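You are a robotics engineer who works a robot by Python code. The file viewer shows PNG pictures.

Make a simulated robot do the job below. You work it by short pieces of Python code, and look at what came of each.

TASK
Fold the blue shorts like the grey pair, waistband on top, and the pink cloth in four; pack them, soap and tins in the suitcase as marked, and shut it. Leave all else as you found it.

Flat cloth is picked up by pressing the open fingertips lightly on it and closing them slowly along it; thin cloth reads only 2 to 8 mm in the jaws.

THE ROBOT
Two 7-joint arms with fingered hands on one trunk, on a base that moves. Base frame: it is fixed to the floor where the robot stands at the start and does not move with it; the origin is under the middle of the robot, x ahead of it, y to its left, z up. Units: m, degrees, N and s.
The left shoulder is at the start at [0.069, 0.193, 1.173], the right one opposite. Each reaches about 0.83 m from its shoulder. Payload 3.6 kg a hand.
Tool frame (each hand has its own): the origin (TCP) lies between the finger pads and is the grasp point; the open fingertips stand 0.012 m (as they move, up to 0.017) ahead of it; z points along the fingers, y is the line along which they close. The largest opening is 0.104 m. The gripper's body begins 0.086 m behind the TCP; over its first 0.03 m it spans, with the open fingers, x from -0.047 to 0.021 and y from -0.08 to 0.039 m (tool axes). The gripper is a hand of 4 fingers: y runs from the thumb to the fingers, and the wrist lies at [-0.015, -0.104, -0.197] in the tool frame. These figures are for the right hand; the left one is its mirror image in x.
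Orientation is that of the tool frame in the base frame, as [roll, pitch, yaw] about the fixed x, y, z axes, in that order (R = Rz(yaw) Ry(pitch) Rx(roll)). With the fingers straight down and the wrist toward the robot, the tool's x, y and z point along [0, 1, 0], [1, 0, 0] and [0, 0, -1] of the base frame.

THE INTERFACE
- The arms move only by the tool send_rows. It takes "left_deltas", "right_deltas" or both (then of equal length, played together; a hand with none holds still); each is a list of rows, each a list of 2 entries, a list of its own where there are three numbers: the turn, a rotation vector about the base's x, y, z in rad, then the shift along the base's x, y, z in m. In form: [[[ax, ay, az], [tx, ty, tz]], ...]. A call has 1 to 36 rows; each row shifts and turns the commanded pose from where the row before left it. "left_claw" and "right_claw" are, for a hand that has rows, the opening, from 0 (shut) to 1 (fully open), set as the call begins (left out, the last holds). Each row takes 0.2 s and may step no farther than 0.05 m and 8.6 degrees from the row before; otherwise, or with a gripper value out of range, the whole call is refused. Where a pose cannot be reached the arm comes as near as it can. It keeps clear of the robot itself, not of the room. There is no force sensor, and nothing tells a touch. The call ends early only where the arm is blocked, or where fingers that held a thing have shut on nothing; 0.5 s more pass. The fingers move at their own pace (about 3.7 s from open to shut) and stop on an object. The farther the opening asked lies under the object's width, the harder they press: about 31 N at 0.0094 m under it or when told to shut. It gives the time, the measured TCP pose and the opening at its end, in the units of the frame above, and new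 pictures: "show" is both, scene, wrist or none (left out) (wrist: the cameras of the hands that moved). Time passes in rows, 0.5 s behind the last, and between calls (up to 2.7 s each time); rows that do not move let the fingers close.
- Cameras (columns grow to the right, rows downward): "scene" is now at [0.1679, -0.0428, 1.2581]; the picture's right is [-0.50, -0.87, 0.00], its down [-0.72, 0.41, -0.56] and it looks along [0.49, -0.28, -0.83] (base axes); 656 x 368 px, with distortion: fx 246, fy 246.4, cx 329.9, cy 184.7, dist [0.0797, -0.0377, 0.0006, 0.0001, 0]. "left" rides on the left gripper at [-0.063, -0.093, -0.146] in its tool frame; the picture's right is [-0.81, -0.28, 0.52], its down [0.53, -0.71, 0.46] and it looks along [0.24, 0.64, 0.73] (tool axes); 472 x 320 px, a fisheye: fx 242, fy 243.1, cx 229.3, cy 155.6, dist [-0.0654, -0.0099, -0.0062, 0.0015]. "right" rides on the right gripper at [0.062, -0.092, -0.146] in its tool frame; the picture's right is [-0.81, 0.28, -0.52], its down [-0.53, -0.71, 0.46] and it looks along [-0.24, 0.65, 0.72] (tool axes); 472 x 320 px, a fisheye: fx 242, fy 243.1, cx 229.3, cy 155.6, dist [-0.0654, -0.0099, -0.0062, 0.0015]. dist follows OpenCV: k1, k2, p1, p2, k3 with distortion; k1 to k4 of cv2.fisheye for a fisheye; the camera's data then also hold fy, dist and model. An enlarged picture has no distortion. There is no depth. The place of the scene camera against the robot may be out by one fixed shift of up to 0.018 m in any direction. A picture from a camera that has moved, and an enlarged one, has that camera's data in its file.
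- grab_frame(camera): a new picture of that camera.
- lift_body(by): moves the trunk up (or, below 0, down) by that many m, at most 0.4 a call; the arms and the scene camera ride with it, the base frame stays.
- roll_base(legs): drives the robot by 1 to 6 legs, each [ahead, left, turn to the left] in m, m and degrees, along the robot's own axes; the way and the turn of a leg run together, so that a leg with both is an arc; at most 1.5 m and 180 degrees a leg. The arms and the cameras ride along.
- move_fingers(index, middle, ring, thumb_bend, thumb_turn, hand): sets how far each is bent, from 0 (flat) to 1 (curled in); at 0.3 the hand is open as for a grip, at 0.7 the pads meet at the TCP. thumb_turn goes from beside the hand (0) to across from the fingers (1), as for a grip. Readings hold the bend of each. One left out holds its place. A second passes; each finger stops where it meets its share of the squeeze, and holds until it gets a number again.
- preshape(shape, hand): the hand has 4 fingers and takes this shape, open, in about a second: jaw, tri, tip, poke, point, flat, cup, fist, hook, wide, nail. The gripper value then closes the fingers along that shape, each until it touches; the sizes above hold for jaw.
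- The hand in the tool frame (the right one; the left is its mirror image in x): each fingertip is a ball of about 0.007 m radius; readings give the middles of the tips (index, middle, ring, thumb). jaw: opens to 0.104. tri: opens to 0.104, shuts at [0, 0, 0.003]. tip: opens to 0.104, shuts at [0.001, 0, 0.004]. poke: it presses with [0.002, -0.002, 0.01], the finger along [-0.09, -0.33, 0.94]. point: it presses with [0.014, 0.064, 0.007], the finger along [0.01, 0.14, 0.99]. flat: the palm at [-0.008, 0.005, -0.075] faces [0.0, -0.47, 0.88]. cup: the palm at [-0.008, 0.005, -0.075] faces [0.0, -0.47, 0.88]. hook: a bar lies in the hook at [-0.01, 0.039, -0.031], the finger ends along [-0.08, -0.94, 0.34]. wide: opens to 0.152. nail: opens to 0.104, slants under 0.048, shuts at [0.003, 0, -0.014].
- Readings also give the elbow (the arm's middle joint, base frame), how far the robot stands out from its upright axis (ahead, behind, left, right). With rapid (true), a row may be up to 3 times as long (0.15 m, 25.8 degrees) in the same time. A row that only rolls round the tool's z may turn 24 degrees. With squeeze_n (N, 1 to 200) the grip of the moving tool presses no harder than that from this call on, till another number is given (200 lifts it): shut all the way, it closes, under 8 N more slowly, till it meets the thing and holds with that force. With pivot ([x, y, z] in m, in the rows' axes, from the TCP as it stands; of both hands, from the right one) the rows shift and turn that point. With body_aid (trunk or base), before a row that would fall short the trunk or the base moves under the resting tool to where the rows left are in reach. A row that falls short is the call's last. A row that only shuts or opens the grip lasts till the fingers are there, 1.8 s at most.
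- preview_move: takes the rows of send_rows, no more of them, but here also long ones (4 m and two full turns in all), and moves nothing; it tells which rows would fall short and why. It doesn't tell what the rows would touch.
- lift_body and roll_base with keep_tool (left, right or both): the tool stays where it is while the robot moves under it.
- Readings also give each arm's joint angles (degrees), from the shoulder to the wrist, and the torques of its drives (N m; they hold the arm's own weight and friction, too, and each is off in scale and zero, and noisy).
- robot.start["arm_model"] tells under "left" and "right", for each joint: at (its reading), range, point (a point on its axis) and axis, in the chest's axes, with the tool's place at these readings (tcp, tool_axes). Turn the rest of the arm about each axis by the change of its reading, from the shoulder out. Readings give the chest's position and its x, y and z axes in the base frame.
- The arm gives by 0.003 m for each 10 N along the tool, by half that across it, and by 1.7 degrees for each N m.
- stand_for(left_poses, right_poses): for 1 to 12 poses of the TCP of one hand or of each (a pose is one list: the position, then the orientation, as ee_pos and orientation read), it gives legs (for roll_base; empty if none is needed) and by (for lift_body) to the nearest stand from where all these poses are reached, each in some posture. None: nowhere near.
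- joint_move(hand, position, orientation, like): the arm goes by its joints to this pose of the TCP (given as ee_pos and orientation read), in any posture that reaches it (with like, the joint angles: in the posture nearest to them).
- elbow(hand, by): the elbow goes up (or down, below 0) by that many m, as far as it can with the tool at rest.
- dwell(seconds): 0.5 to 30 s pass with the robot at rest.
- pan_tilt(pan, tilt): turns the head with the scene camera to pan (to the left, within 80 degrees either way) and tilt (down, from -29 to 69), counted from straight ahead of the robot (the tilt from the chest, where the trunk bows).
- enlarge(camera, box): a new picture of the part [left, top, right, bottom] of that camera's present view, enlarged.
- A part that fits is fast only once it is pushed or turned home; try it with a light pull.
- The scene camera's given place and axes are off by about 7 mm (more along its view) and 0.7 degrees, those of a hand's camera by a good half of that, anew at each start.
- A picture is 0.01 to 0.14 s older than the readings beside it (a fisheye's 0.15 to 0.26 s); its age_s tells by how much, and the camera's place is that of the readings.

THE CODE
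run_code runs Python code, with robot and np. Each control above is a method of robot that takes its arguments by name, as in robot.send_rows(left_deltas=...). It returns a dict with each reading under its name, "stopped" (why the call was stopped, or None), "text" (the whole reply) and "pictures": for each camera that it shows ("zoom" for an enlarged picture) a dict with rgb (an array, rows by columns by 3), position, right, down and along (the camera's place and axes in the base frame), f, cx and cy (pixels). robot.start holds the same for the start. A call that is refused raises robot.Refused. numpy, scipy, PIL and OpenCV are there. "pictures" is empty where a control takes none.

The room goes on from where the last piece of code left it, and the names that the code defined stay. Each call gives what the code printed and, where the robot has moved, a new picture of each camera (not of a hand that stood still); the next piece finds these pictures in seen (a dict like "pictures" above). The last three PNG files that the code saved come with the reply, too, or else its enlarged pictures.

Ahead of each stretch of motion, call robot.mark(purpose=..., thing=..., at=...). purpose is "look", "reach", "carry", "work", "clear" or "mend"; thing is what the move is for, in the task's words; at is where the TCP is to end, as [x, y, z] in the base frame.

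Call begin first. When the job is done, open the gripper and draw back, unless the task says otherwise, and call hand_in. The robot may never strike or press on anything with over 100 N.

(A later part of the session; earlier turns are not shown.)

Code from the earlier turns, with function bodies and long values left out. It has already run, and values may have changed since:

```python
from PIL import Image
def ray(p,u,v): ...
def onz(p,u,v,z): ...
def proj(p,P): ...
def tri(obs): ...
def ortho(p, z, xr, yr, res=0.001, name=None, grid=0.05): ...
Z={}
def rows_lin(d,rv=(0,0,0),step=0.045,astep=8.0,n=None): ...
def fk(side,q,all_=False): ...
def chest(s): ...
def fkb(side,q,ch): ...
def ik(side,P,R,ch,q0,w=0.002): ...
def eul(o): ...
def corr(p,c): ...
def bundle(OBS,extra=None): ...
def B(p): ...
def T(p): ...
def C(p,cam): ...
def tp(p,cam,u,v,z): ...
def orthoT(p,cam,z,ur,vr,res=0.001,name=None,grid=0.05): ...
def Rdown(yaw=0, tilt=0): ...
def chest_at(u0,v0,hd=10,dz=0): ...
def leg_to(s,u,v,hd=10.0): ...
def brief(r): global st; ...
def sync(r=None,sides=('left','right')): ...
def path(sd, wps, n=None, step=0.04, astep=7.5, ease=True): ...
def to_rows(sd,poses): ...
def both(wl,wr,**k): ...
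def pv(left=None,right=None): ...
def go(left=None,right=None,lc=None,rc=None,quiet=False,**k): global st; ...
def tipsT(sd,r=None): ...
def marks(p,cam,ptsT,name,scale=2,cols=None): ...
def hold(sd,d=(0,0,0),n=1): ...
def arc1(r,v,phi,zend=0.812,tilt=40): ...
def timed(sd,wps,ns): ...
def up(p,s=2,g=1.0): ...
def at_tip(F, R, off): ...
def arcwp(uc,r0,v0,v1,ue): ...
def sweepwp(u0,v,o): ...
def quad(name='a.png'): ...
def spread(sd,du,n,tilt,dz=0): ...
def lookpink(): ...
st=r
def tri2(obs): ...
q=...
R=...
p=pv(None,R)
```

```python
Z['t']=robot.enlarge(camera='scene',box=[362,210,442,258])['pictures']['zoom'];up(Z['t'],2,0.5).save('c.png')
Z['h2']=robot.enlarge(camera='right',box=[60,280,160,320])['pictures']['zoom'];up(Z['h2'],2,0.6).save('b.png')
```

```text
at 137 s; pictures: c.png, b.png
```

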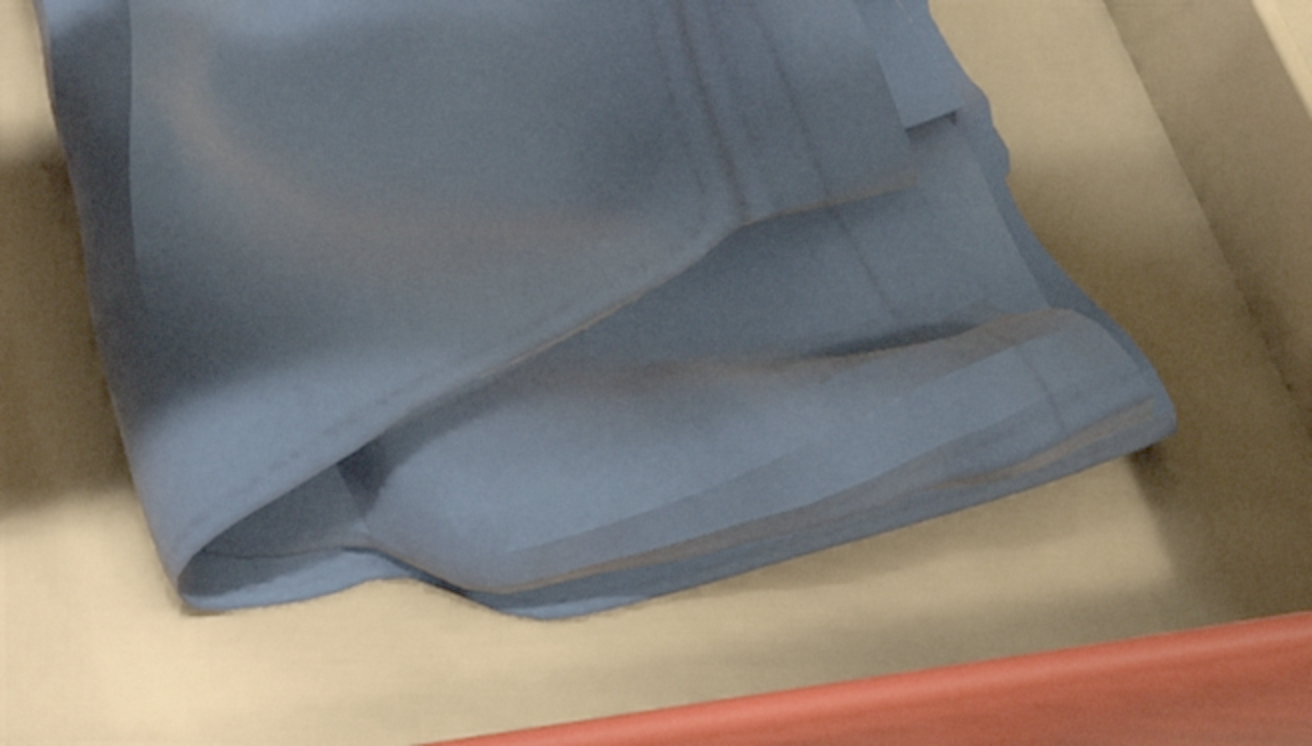

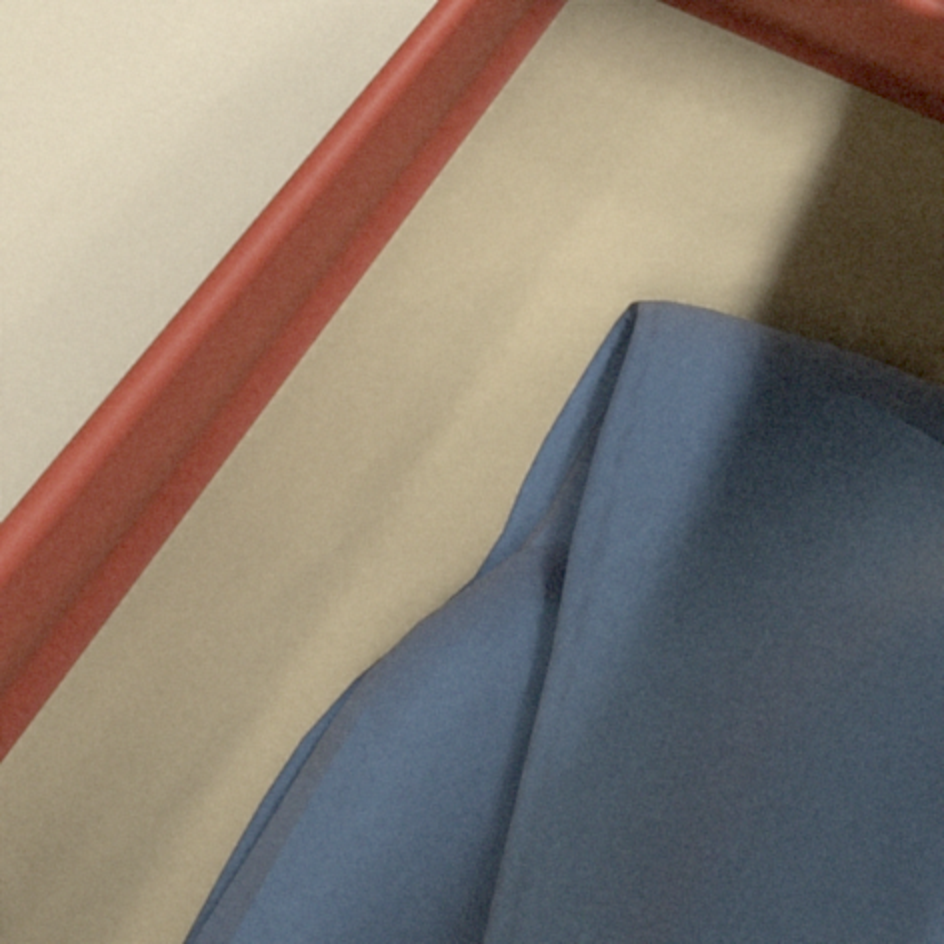

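```python
robot.mark(purpose='reach',thing='pink cloth, folded edge',at=list(B([0.514,-0.191,0.797])))
Rw=Rdown(90,11)
R=timed('right',[([0.535,-0.27,0.875],Rdown(90,8)),([0.514,-0.195,0.825],Rw),([0.514,-0.191,0.803],Rw),([0.514,-0.191,0.7965],Rw)],[6,3,2,2])
p=pv(None,R)
if p['text'].startswith('every'):
    r=go(right=R,rc=0.45)
    print(tipsT('right'))
    Z['h2']=robot.enlarge(camera='right',box=[130,100,300,280])['pictures']['zoom'];up(Z['h2'],1,0.8).save('b.png')
    Z['t']=robot.enlarge(camera='scene',box=[135,235,275,335])['pictures']['zoom'];up(Z['t'],1,0.8).save('a.png')
```

```text
every row is in reach
right fingertips at the last pose, as now bent (base frame): [[0.529, -0.074, 0.798], [0.546, -0.071, 0.798], [0.562, -0.069, 0.802], [0.544, -0.125, 0.789]]
right T [ 0.5138 -0.1907  0.7984] err mm [-0.2  0.3  1.9] deg [0.2 0.  0.2] open 0.0455 bend [0.52, 0.52, 0.52, 0.53, 1.0]
   q [54.6, 0.1, -82.1, 67.9, 68.5, -35.1, -36.8] tau [11.17, -5.44, 3.15, 4.36, 0.26, 0.37, 0.17] elbow [ 0.4137 -0.5847  1.051 ] tips [[0.0058, 0.0291, 0.0047], [-0.0107, 0.03, 0.0042], [-0.0272, 0.0312, 0.0001], [0.0001, -0.031, 0.0028]]
t 139.9
[[ 0.5079 -0.1613  0.7994]
 [ 0.5244 -0.1604  0.8001]
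 [ 0.5409 -0.16    0.8044]
 [ 0.5138 -0.2206  0.7896]]
at 140 s; pictures: scene, right, b.png, a.png
```

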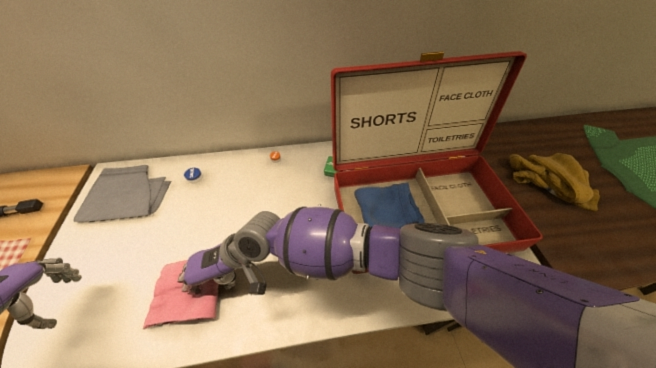

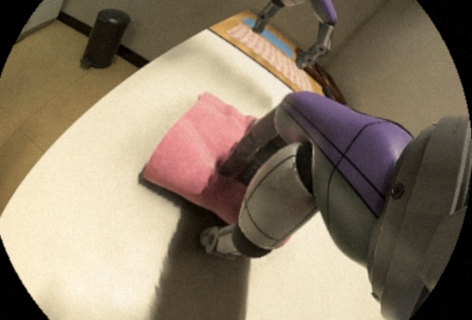

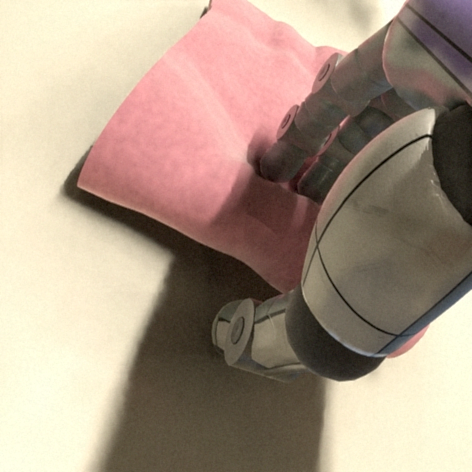

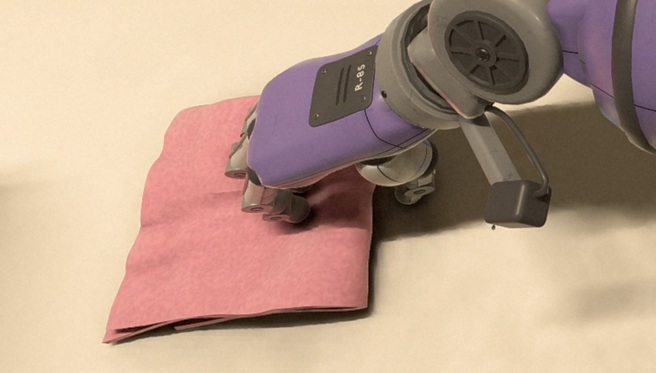

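```python
R=timed('right',[([0.514,-0.187,0.7968],Rdown(90,15)),([0.514,-0.182,0.7972],Rdown(90,22))],[4,3]);R+=[R[-1]]*2
r=go(right=R,rc=0)
print(tipsT('right'))
Z['h2']=robot.enlarge(camera='right',box=[130,100,300,280])['pictures']['zoom'];up(Z['h2'],1,0.8).save('b.png')
robot.mark(purpose='carry',thing='pink cloth, to the FACE CLOTH compartment',at=list(B([0.63,-0.85,0.835])))
R=timed('right',[([0.514,-0.182,0.82],Rdown(90,22)),([0.515,-0.19,0.89],Rdown(88,12)),([0.525,-0.24,0.965],Rdown(80,0))],[2,3,4])
p=pv(None,R)
if r['right_opening']<0.02 and p['text'].startswith('every'):
    r=go(right=R)
    Z['t']=robot.enlarge(camera='scene',box=[130,190,290,320])['pictures']['zoom'];up(Z['t'],2,0.8).save('a.png')
    Z['h1']=robot.enlarge(camera='left',box=[400,0,450,50])['pictures']['zoom'];up(Z['h1'],2,0.8).save('c.png')
```

```text
right T [ 0.5138 -0.1812  0.8003] err mm [-0.2  0.8  3.1] deg [0.2 0.  0.1] open 0.003 bend [0.67, 0.69, 0.71, 0.65, 1.0]
   q [49.1, 1.2, -76.3, 65.2, 85.5, -29.7, -60.2] tau [10.21, -3.26, 1.88, 3.35, 0.01, 0.05, 0.18] elbow [ 0.3933 -0.5913  1.034 ] tips [[0.0063, 0.0088, 0.0052], [-0.0121, 0.0061, 0.005], [-0.0279, 0.0021, 0.0015], [-0.0004, -0.0173, 0.004]]
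t 142.1
[[ 0.5075 -0.1711  0.7988]
 [ 0.5259 -0.1736  0.798 ]
 [ 0.5417 -0.1786  0.7997]
 [ 0.5143 -0.1957  0.7901]]
every row is in reach
right fingertips at the last pose, as now bent (base frame): [[0.552, -0.137, 0.96], [0.57, -0.138, 0.96], [0.587, -0.143, 0.964], [0.559, -0.159, 0.962]]
right T [ 0.5251 -0.2405  0.9659] err mm [ 0.1 -0.5  0.9] deg [-0.1 -0.2  0.2] open 0.0 bend [0.68, 0.7, 0.71, 0.67, 1.0]
   q [68.8, 7.4, -75.3, 100.1, 53.8, -66.7, 4.1] tau [14.23, -4.31, 5.51, 4.25, 0.08, 0.59, 0.24] elbow [ 0.4675 -0.6257  1.112 ] tips [[0.0074, 0.0052, 0.0042], [-0.0059, 0.0062, 0.0038], [-0.0271, 0.0004, 0.0014], [0.0012, -0.0129, 0.0027]]
t 144.7
at 145 s; pictures: scene, right, b.png, a.png, c.png
```

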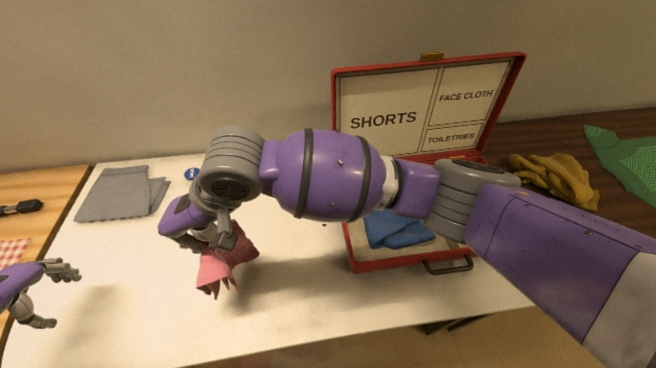

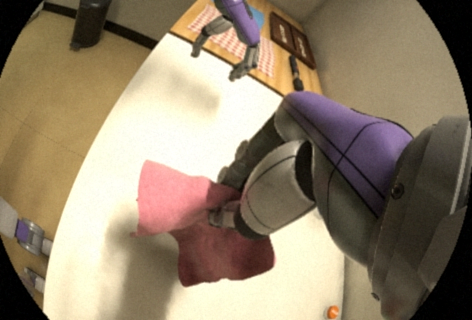

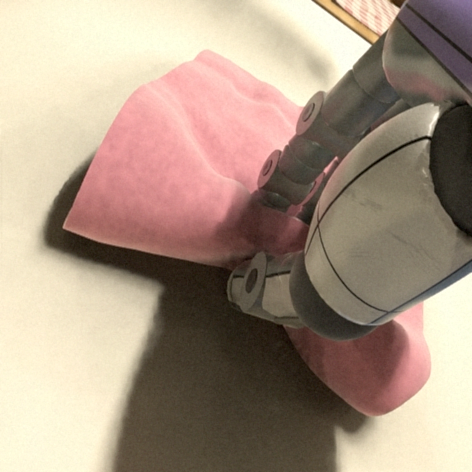

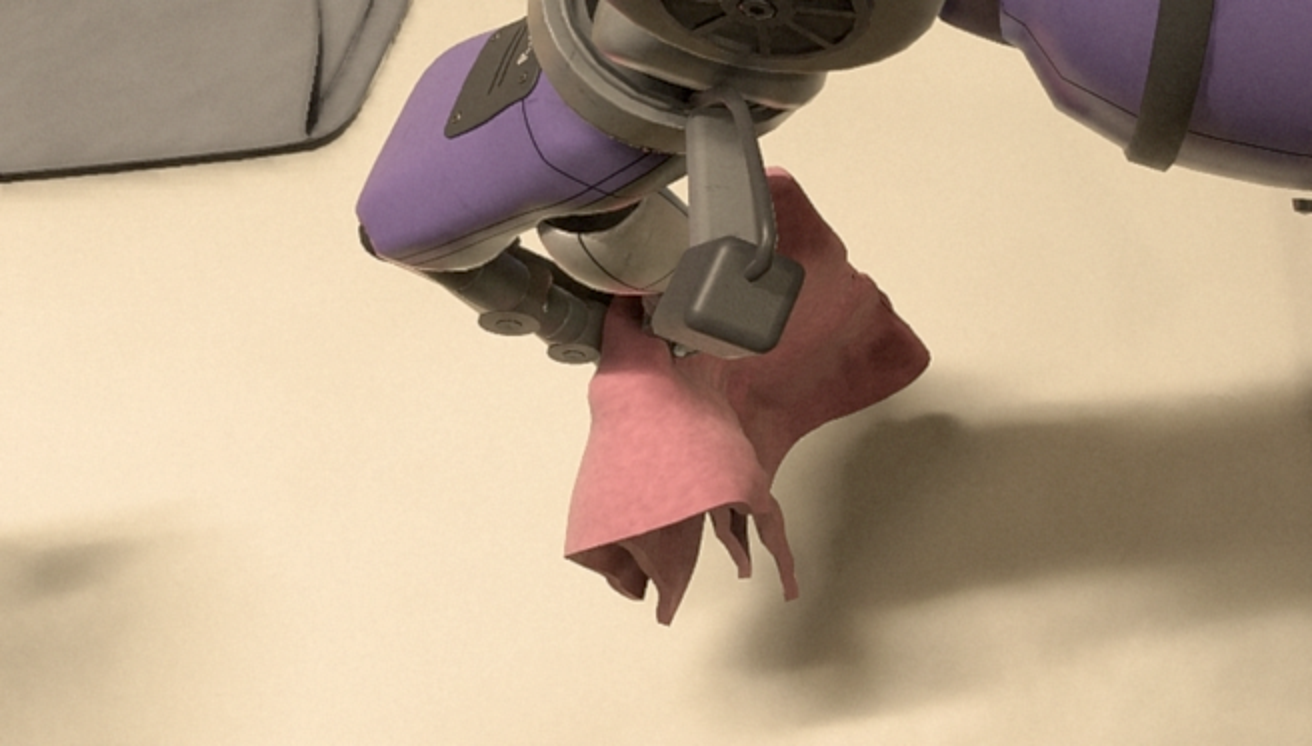

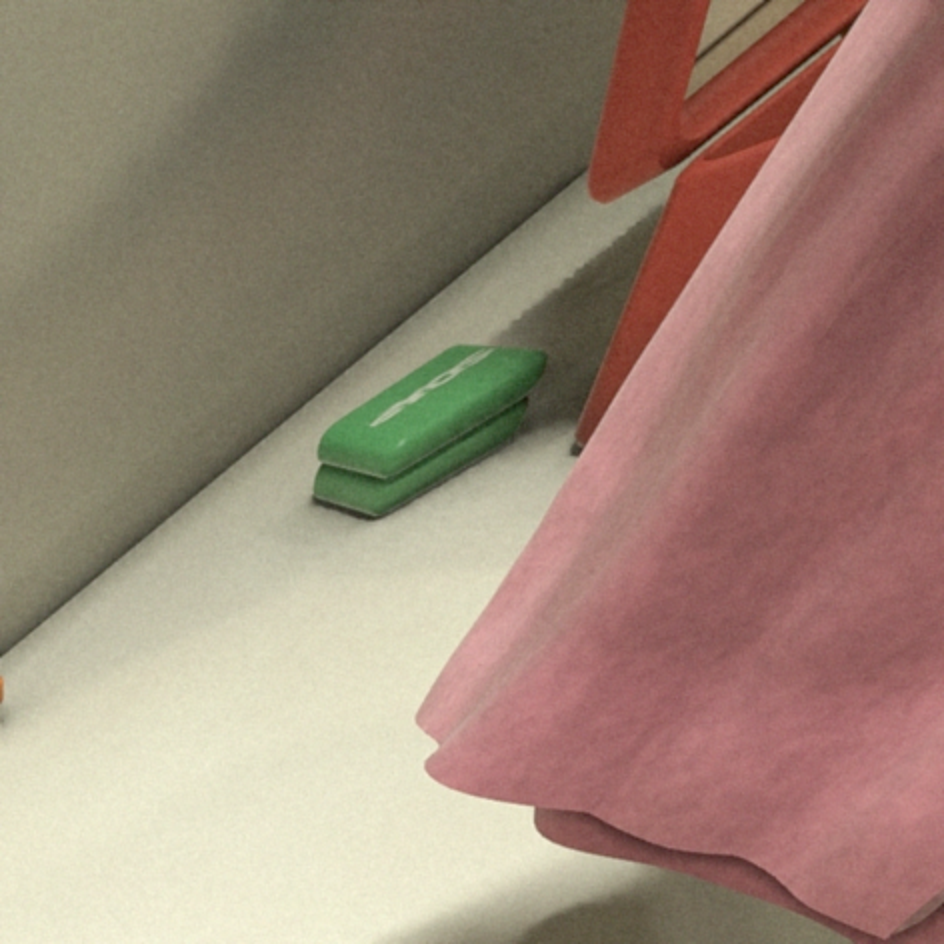

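```python
R=timed('right',[([0.535,-0.42,1.01],Rdown(58,0)),([0.55,-0.72,1.02],Rdown(14,0)),([0.556,-0.84,0.99],Rdown(0,-4)),([0.566,-0.845,0.937],Rdown(0,-14)),([0.625,-0.845,0.908],Rdown(0,-22)),([0.685,-0.845,0.862],Rdown(0,-15)),([0.715,-0.845,0.826],Rdown(0,0))],[5,8,4,3,4,4,5])
print(len(R));p=pv(None,R)
q=st['right_joint angles']
for P_,R__ in R[::4]:
    q,e,a,pts=ik('right',P_,R__,chest(st),q);print(np.round(q),round(e,4),T(pts[3]),T(pts[5]))
if p['text'].startswith('every'):
    r=go(right=R)
    Z['h2']=robot.enlarge(camera='right',box=[130,130,330,320])['pictures']['zoom'];up(Z['h2'],2,0.7).save('b.png')
    Z['h3']=robot.enlarge(camera='right',box=[10,60,180,260])['pictures']['zoom'];up(Z['h3'],2,0.6).save('a.png')
    Z['t']=robot.enlarge(camera='scene',box=[400,150,540,250])['pictures']['zoom'];up(Z['t'],1,0.7).save('c.png')
```

```text
33
every row is in reach
right fingertips at the last pose, as now bent (base frame): [[0.855, -0.7, 0.821], [0.858, -0.713, 0.822], [0.856, -0.736, 0.825], [0.838, -0.709, 0.823]]
[ 68.  13. -73. 108.  52. -69.   9.] 0.0 [ 0.464  -0.6583  1.1116] [ 0.5156 -0.3804  1.1743]
[ 65.  38. -64. 129.  52. -73.  22.] 0.0 [ 0.4182 -0.7856  1.1306] [ 0.4924 -0.5165  1.2073]
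[ 59.  68. -57. 138.  54. -63.  32.] 0.0 [ 0.3163 -0.8938  1.1983] [ 0.4671 -0.6473  1.2146]
[ 57.  93. -60. 133.  57. -46.  40.] 0.0 [ 0.2259 -0.926   1.2873] [ 0.4523 -0.7598  1.2173]
[ 55.  97. -63. 117.  66. -38.  33.] 0.0 [ 0.2078 -0.926   1.3049] [ 0.4656 -0.855   1.1941]
[ 57.  82. -64. 101.  72. -51.  23.] 0.0 [ 0.2634 -0.9188  1.2446] [ 0.5294 -0.86    1.1467]
[ 64.  65. -65.  78.  73. -59.  13.] 0.0 [ 0.3338 -0.8858  1.1965] [ 0.6114 -0.86    1.1187]
[ 62.  57. -65.  65.  71. -47.   8.] 0.0 [ 0.3602 -0.8595  1.1665] [ 0.6324 -0.86    1.068 ]
[ 56.  56. -63.  64.  67. -29.  10.] 0.0 [ 0.3491 -0.8562  1.1475] [ 0.6106 -0.86    1.0233]
right T [ 0.7151 -0.8451  0.8262] err mm [ 0.1 -0.1  0.2] deg [-0.3  0.3 -0. ] open 0.0 bend [0.68, 0.68, 0.71, 0.67, 1.0]
   q [51.0, 53.9, -53.3, 63.9, 62.9, -33.2, 7.5] tau [12.32, 8.26, 5.35, 2.75, 0.26, 0.87, 0.15] elbow [ 0.3443 -0.8517  1.134 ] tips [[0.0074, 0.0052, 0.0042], [-0.0064, 0.0062, 0.0055], [-0.028, 0.0012, 0.0011], [-0.0026, -0.0119, 0.0032]]
t 153.8
at 154 s; pictures: scene, right, b.png, a.png, c.png
```

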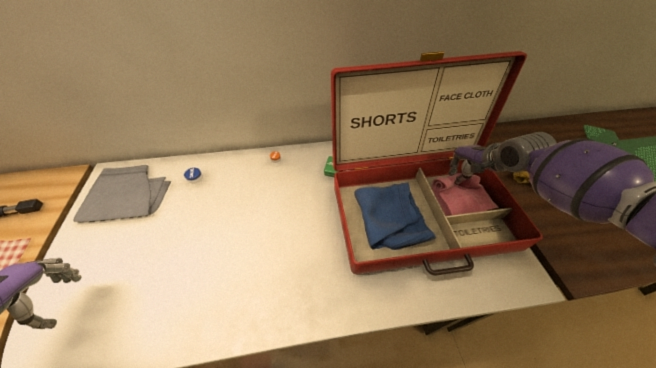

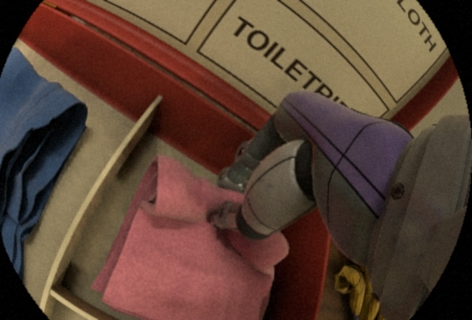

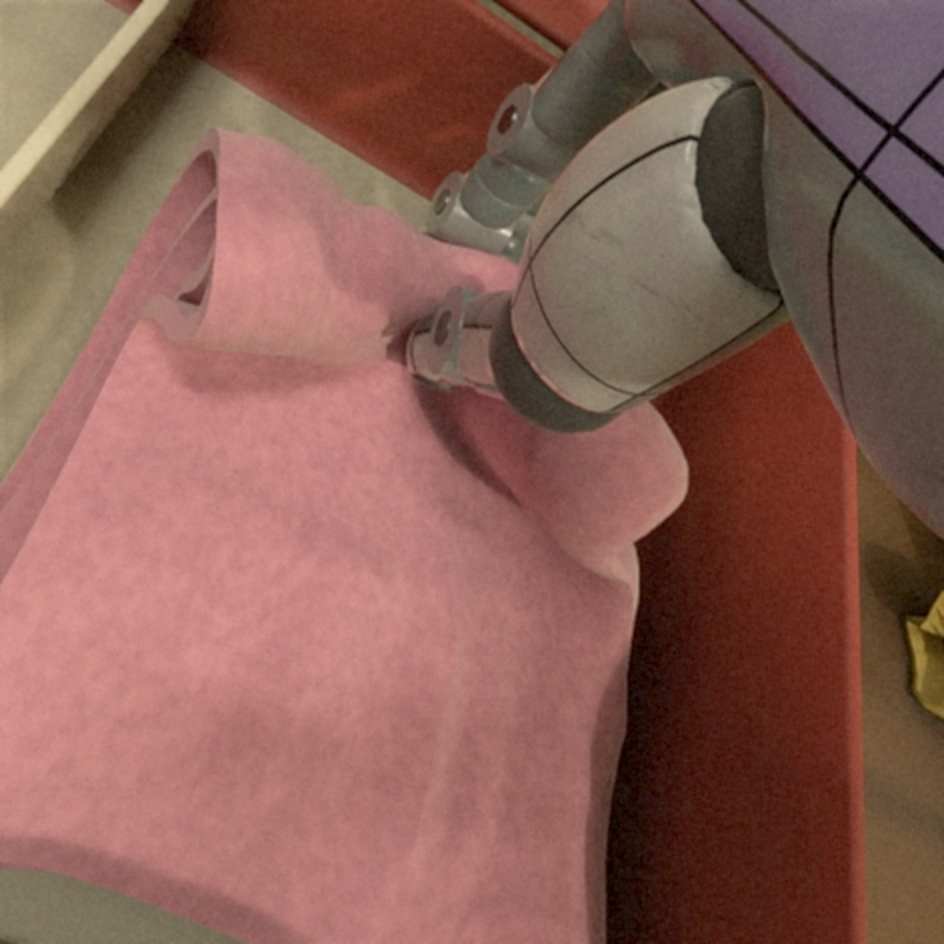

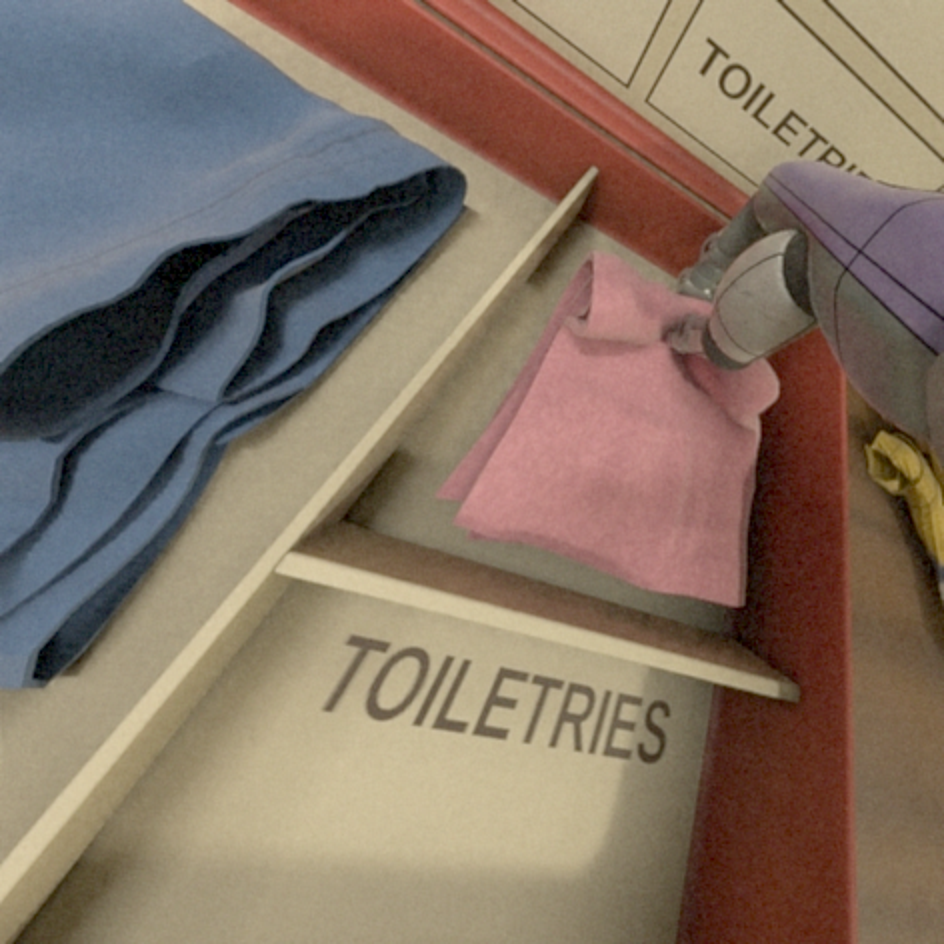

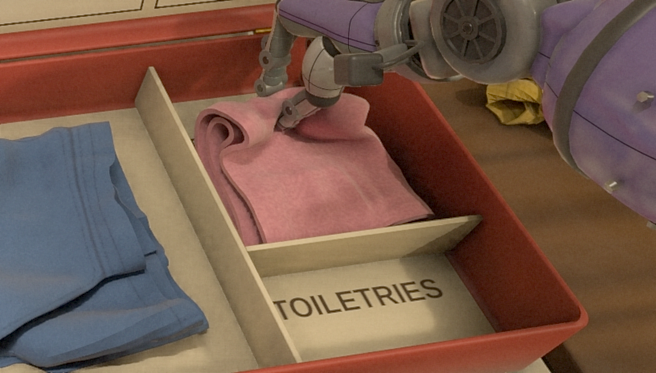

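```python
R=timed('right',[([0.700,-0.841,0.852],Rdown(0,-28))],[5])
p=pv(None,R)
if p['text'].startswith('every'):
    r=go(right=R)
    Z['h2']=robot.enlarge(camera='right',box=[110,110,330,320])['pictures']['zoom'];up(Z['h2'],1,0.7).save('b.png')
    Z['t']=robot.enlarge(camera='scene',box=[410,150,520,230])['pictures']['zoom'];up(Z['t'],2,0.7).save('c.png')
```

```text
every row is in reach
right fingertips at the last pose, as now bent (base frame): [[0.836, -0.699, 0.845], [0.84, -0.712, 0.844], [0.841, -0.734, 0.851], [0.824, -0.711, 0.855]]
right T [ 0.7    -0.8409  0.8526] err mm [0.  0.1 0.6] deg [ 0.2  0.1 -0.1] open 0.0 bend [0.69, 0.7, 0.71, 0.67, 1.0]
   q [70.7, 39.7, -57.5, 36.5, 68.7, -66.9, -7.9] tau [16.13, 4.34, 2.86, 2.87, 0.19, 0.27, 0.24] elbow [ 0.4297 -0.7937  1.158 ] tips [[0.0069, 0.004, 0.0039], [-0.0054, 0.0067, 0.0046], [-0.028, 0.0012, 0.0011], [-0.0017, -0.0129, 0.0038]]
t 155.2
at 155 s; pictures: scene, right, b.png, c.png
```

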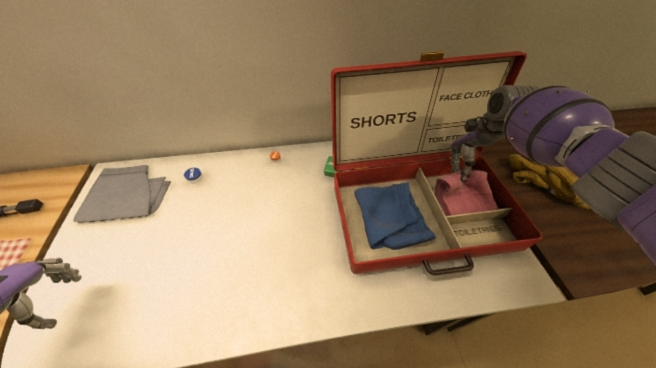

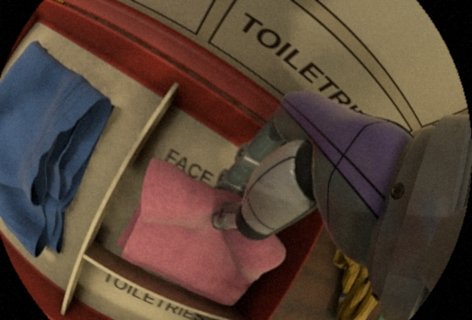

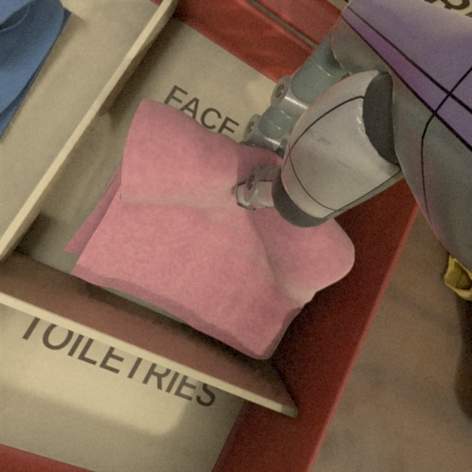

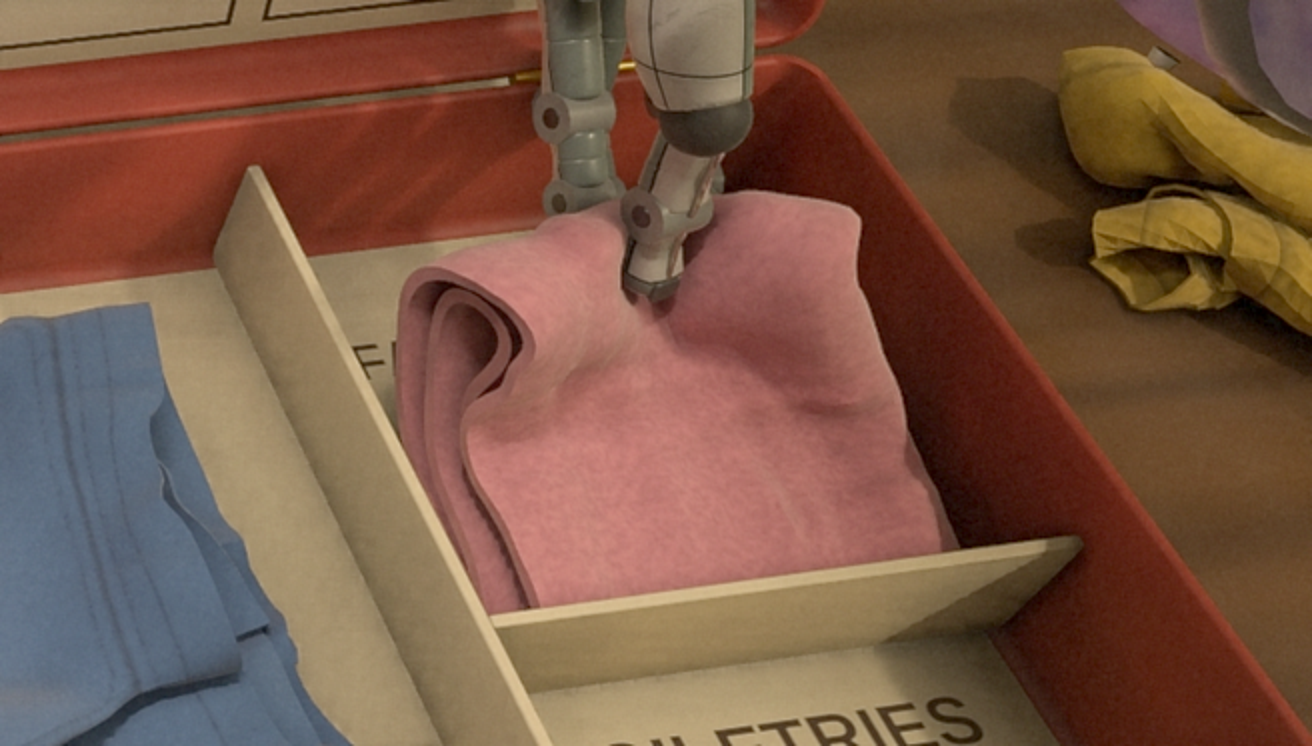

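```python
robot.mark(purpose='clear',thing='pink cloth',at=list(B([0.64,-0.80,0.96])))
R=timed('right',[([0.714,-0.841,0.858],Rdown(0,-12)),([0.722,-0.841,0.885],Rdown(0,-3)),([0.70,-0.835,0.93],Rdown(0,0)),([0.63,-0.80,0.955],Rdown(0,0))],[4,2,2,3])
p=pv(None,R)
if p['text'].startswith('every'):
    r=go(right=R,rc=0.36)
    Z['h2']=robot.enlarge(camera='right',box=[60,60,330,320])['pictures']['zoom'];up(Z['h2'],2,0.7).save('b.png')
    Z['t']=robot.enlarge(camera='scene',box=[410,150,520,230])['pictures']['zoom'];up(Z['t'],2,0.7).save('c.png')
    Z['h3']=robot.enlarge(camera='right',box=[60,170,170,290])['pictures']['zoom'];up(Z['h3'],2,0.55).save('a.png')
```

```text
every row is in reach
right fingertips at the last pose, as now bent (base frame): [[0.762, -0.671, 0.951], [0.766, -0.683, 0.951], [0.765, -0.706, 0.954], [0.747, -0.683, 0.952]]
right T [ 0.63   -0.7999  0.9552] err mm [-0.   0.1  0.2] deg [ 0.1  0.1 -0.1] open 0.0381 bend [0.56, 0.56, 0.56, 0.55, 1.0]
   q [46.3, 79.6, -50.6, 108.3, 52.9, -44.8, 39.1] tau [9.55, 8.2, 6.61, 1.81, 0.01, 0.52, 0.17] elbow [ 0.265  -0.9159  1.229 ] tips [[0.0054, 0.0268, 0.0041], [-0.0109, 0.0256, 0.003], [-0.0268, 0.0257, 0.0004], [-0.0002, -0.0259, 0.0028]]
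t 158.2
at 158 s; pictures: scene, right, b.png, c.png, a.png
```

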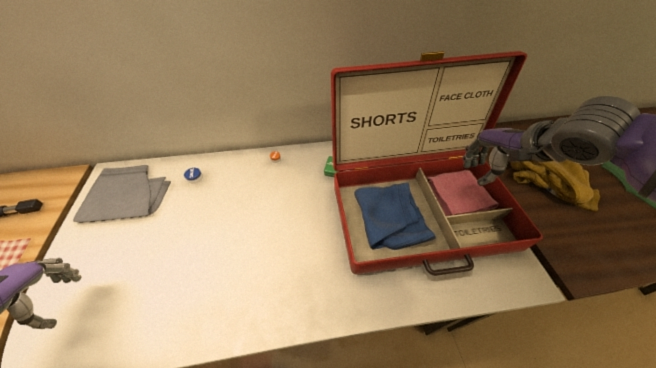

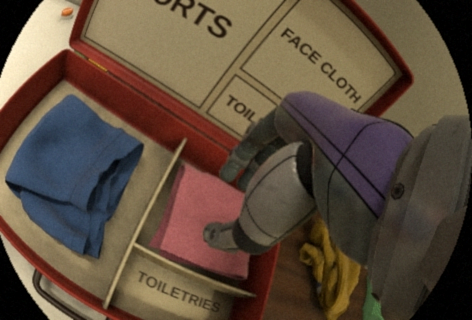

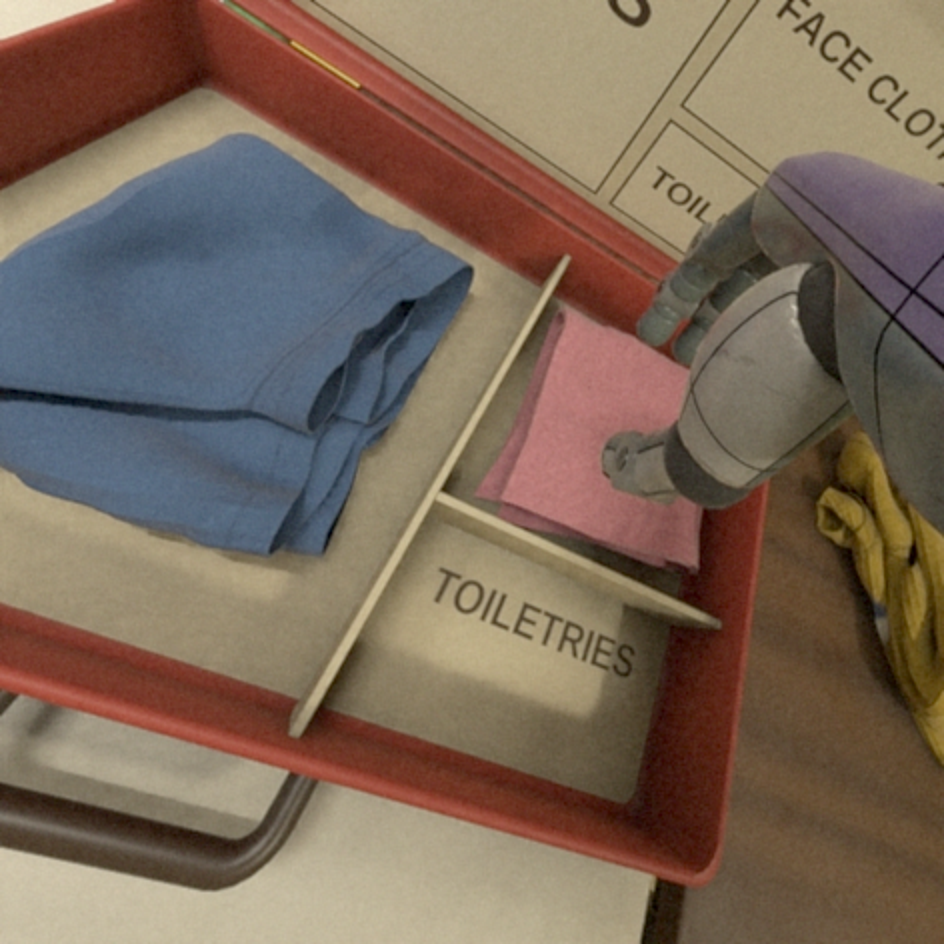

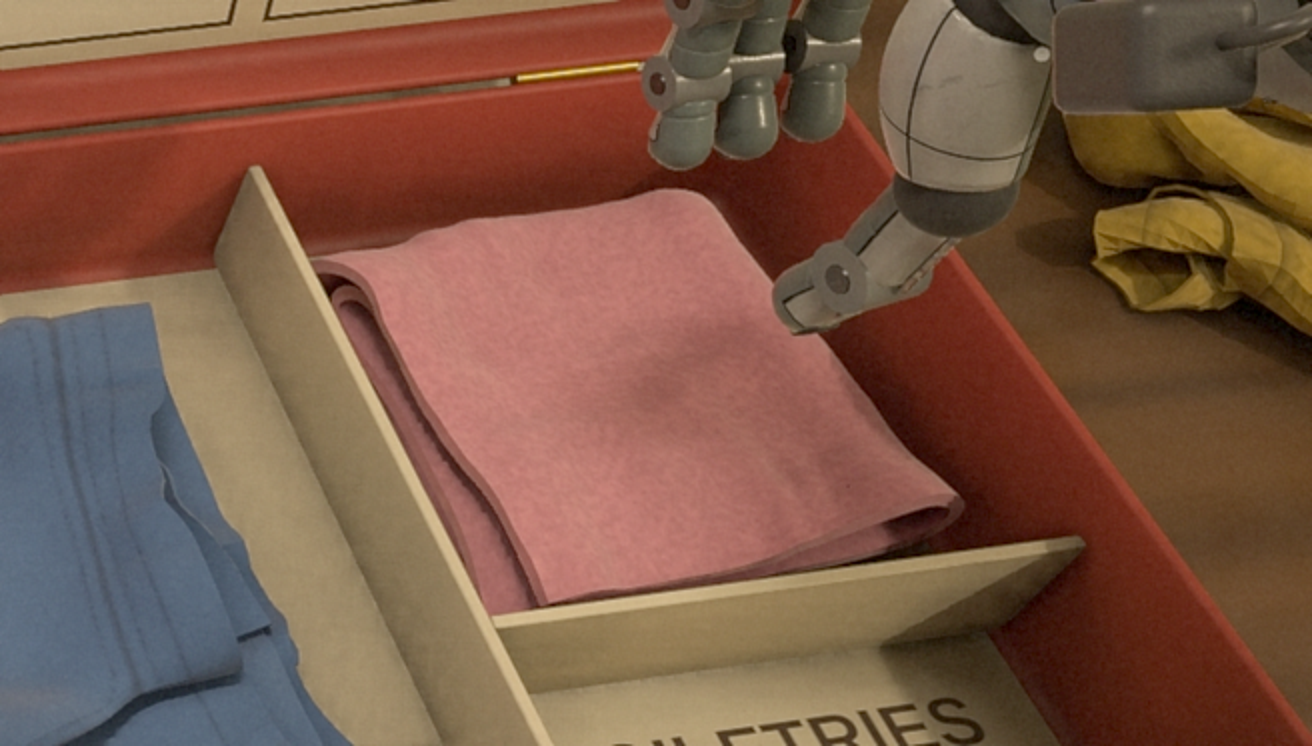

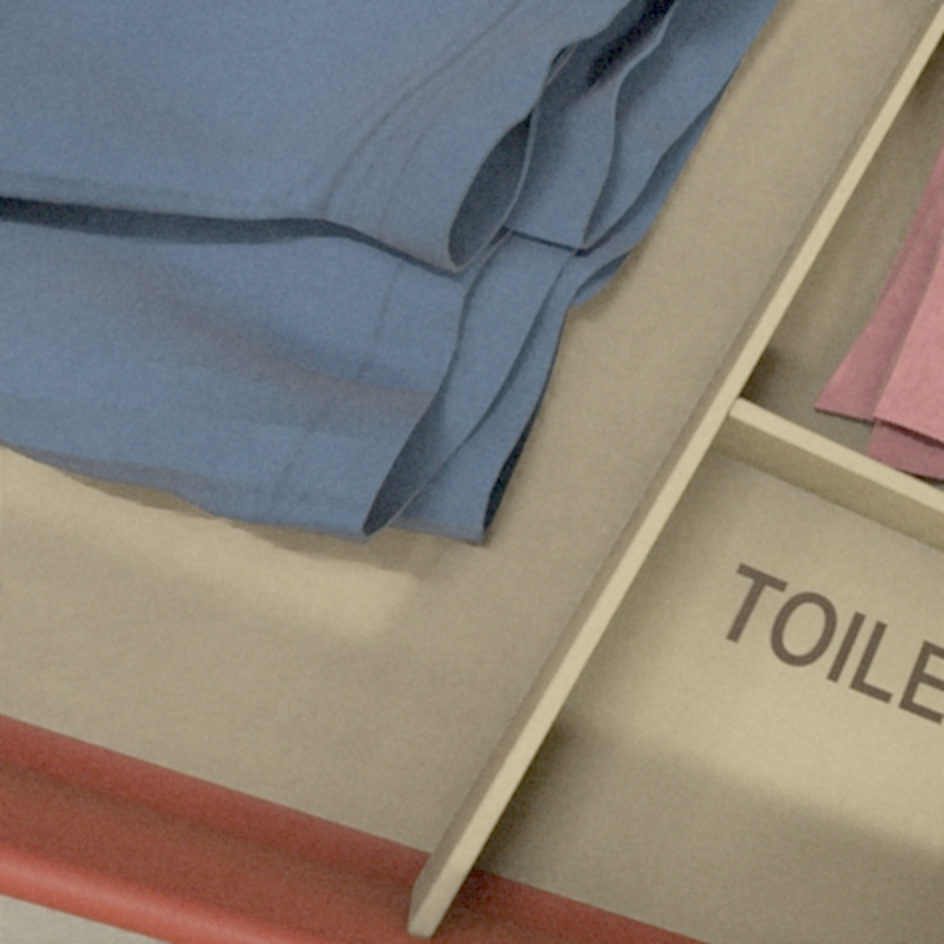

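```python
Z['h3']=robot.enlarge(camera='right',box=[140,220,265,300])['pictures']['zoom'];up(Z['h3'],2,0.6).save('a.png')
Z['t']=robot.enlarge(camera='scene',box=[330,150,545,280])['pictures']['zoom']
a=orthoT(Z['t'],'scene',0.80,(0.48,0.78),(-0.96,-0.48),res=0.0005)
b=orthoT(seen['right'],'right',0.80,(0.48,0.78),(-0.96,-0.48),res=0.0005)
Image.fromarray((255*(np.vstack([a,b])/255.)**0.7).astype(np.uint8)).save('b.png')
Z['so1']=robot.enlarge(camera='scene',box=[255,135,365,195])['pictures']['zoom']
Z['so2']=robot.enlarge(camera='left',box=[395,0,445,45])['pictures']['zoom']
Image.fromarray(np.vstack([np.array(up(Z['so1'],1,0.8)),np.array(up(Z['case3'],1,0.8)),np.array(up(Z['s0_case'],1,0.8))])).save('c.png')
```

```text
at 158 s; pictures: a.png, b.png, c.png
```

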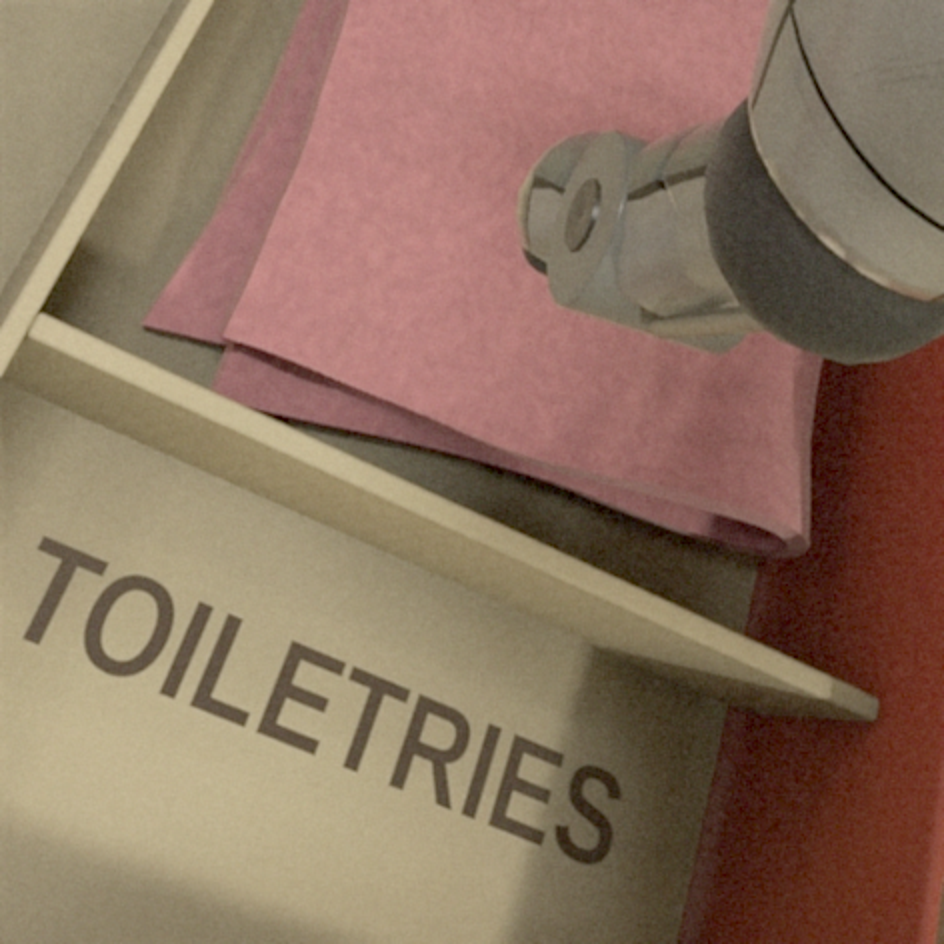

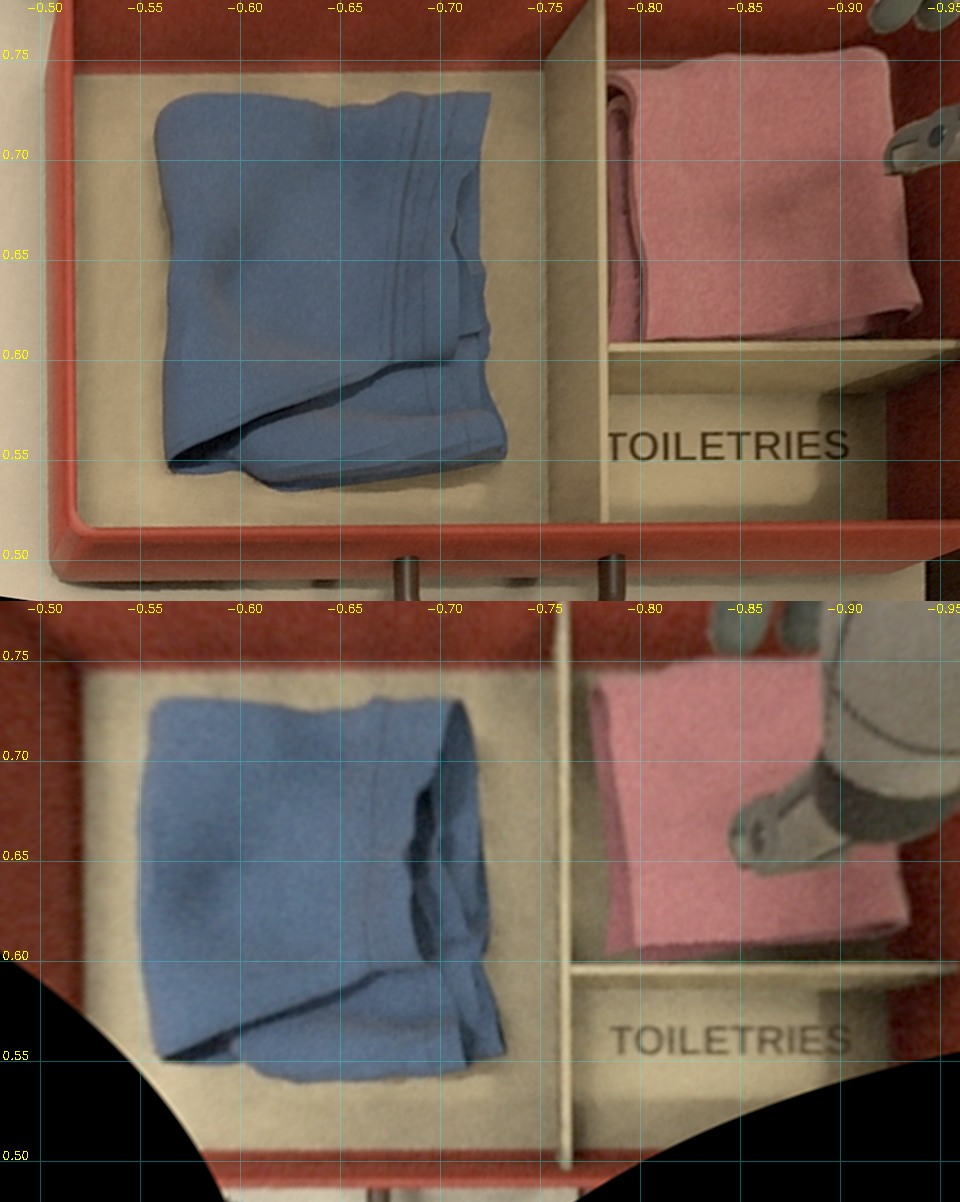

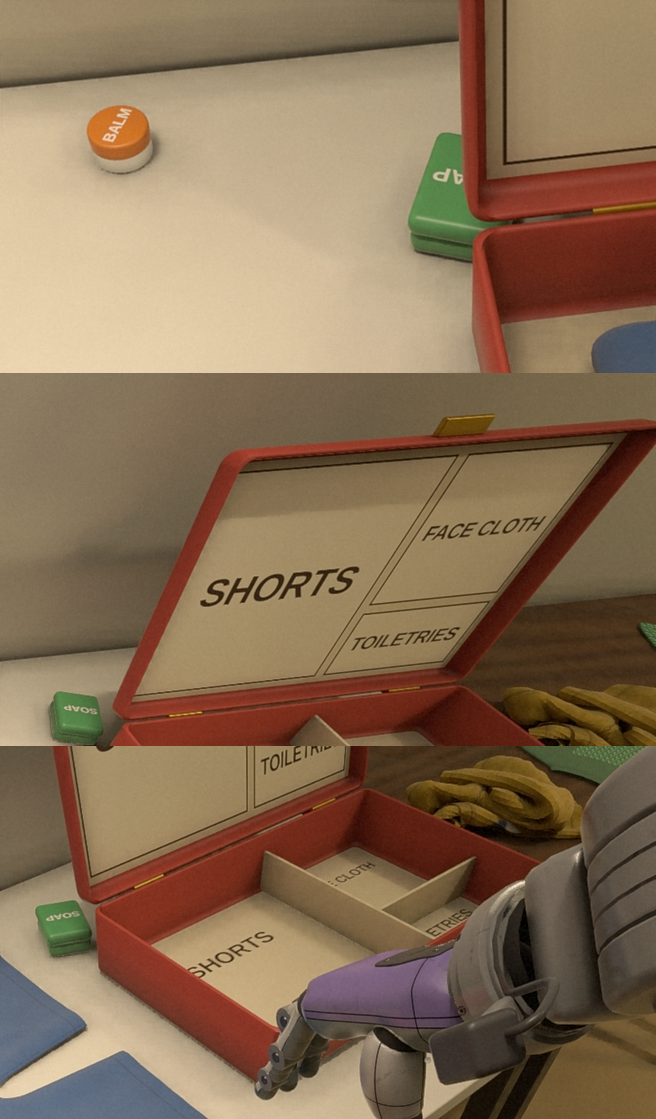

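```python
ims=[]
for k in ['case3','s0_case','sh1','so1']:
    ims.append(orthoT(Z[k],'scene',0.808,(0.74,0.93),(-0.60,-0.42),res=0.0004,grid=0.02))
ims.append(orthoT(Z['so2'],'left',0.808,(0.74,0.93),(-0.60,-0.42),res=0.0004,grid=0.02))
ims.append(orthoT(Z['a2'],'left',0.808,(0.74,0.93),(-0.60,-0.42),res=0.0004,grid=0.02))
Image.fromarray(np.vstack([np.hstack(ims[:3]),np.hstack(ims[3:])])).save('a.png')
Z['sa1']=robot.enlarge(camera='left',box=[230,10,285,55])['pictures']['zoom']
Z['sa2']=robot.enlarge(camera='scene',box=[165,155,220,192])['pictures']['zoom']
ims=[orthoT(Z['sa1'],'left',0.805,(0.80,0.92),(-0.145,-0.025),res=0.0003,grid=0.02),orthoT(Z['sa2'],'scene',0.805,(0.80,0.92),(-0.145,-0.025),res=0.0003,grid=0.02),orthoT(Z['g1'],'scene',0.805,(0.80,0.92),(-0.145,-0.025),res=0.0003,grid=0.02)]
im2=[orthoT(Z[k],c,0.802,(0.84,0.96),(-0.39,-0.27),res=0.0003,grid=0.02) for k,c in (('so1','scene'),('s0_shorts','scene'),('a3','right'))]
h=min(i.shape[0] for i in ims+im2);w=min(i.shape[1] for i in ims+im2)
Image.fromarray(np.vstack([np.hstack([i[:h,:w] for i in ims]),np.hstack([i[:h,:w] for i in im2])])).save('b.png')
up(Z['so2'],2,0.8).save('c.png')
```

```text
at 158 s; pictures: a.png, b.png, c.png
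```

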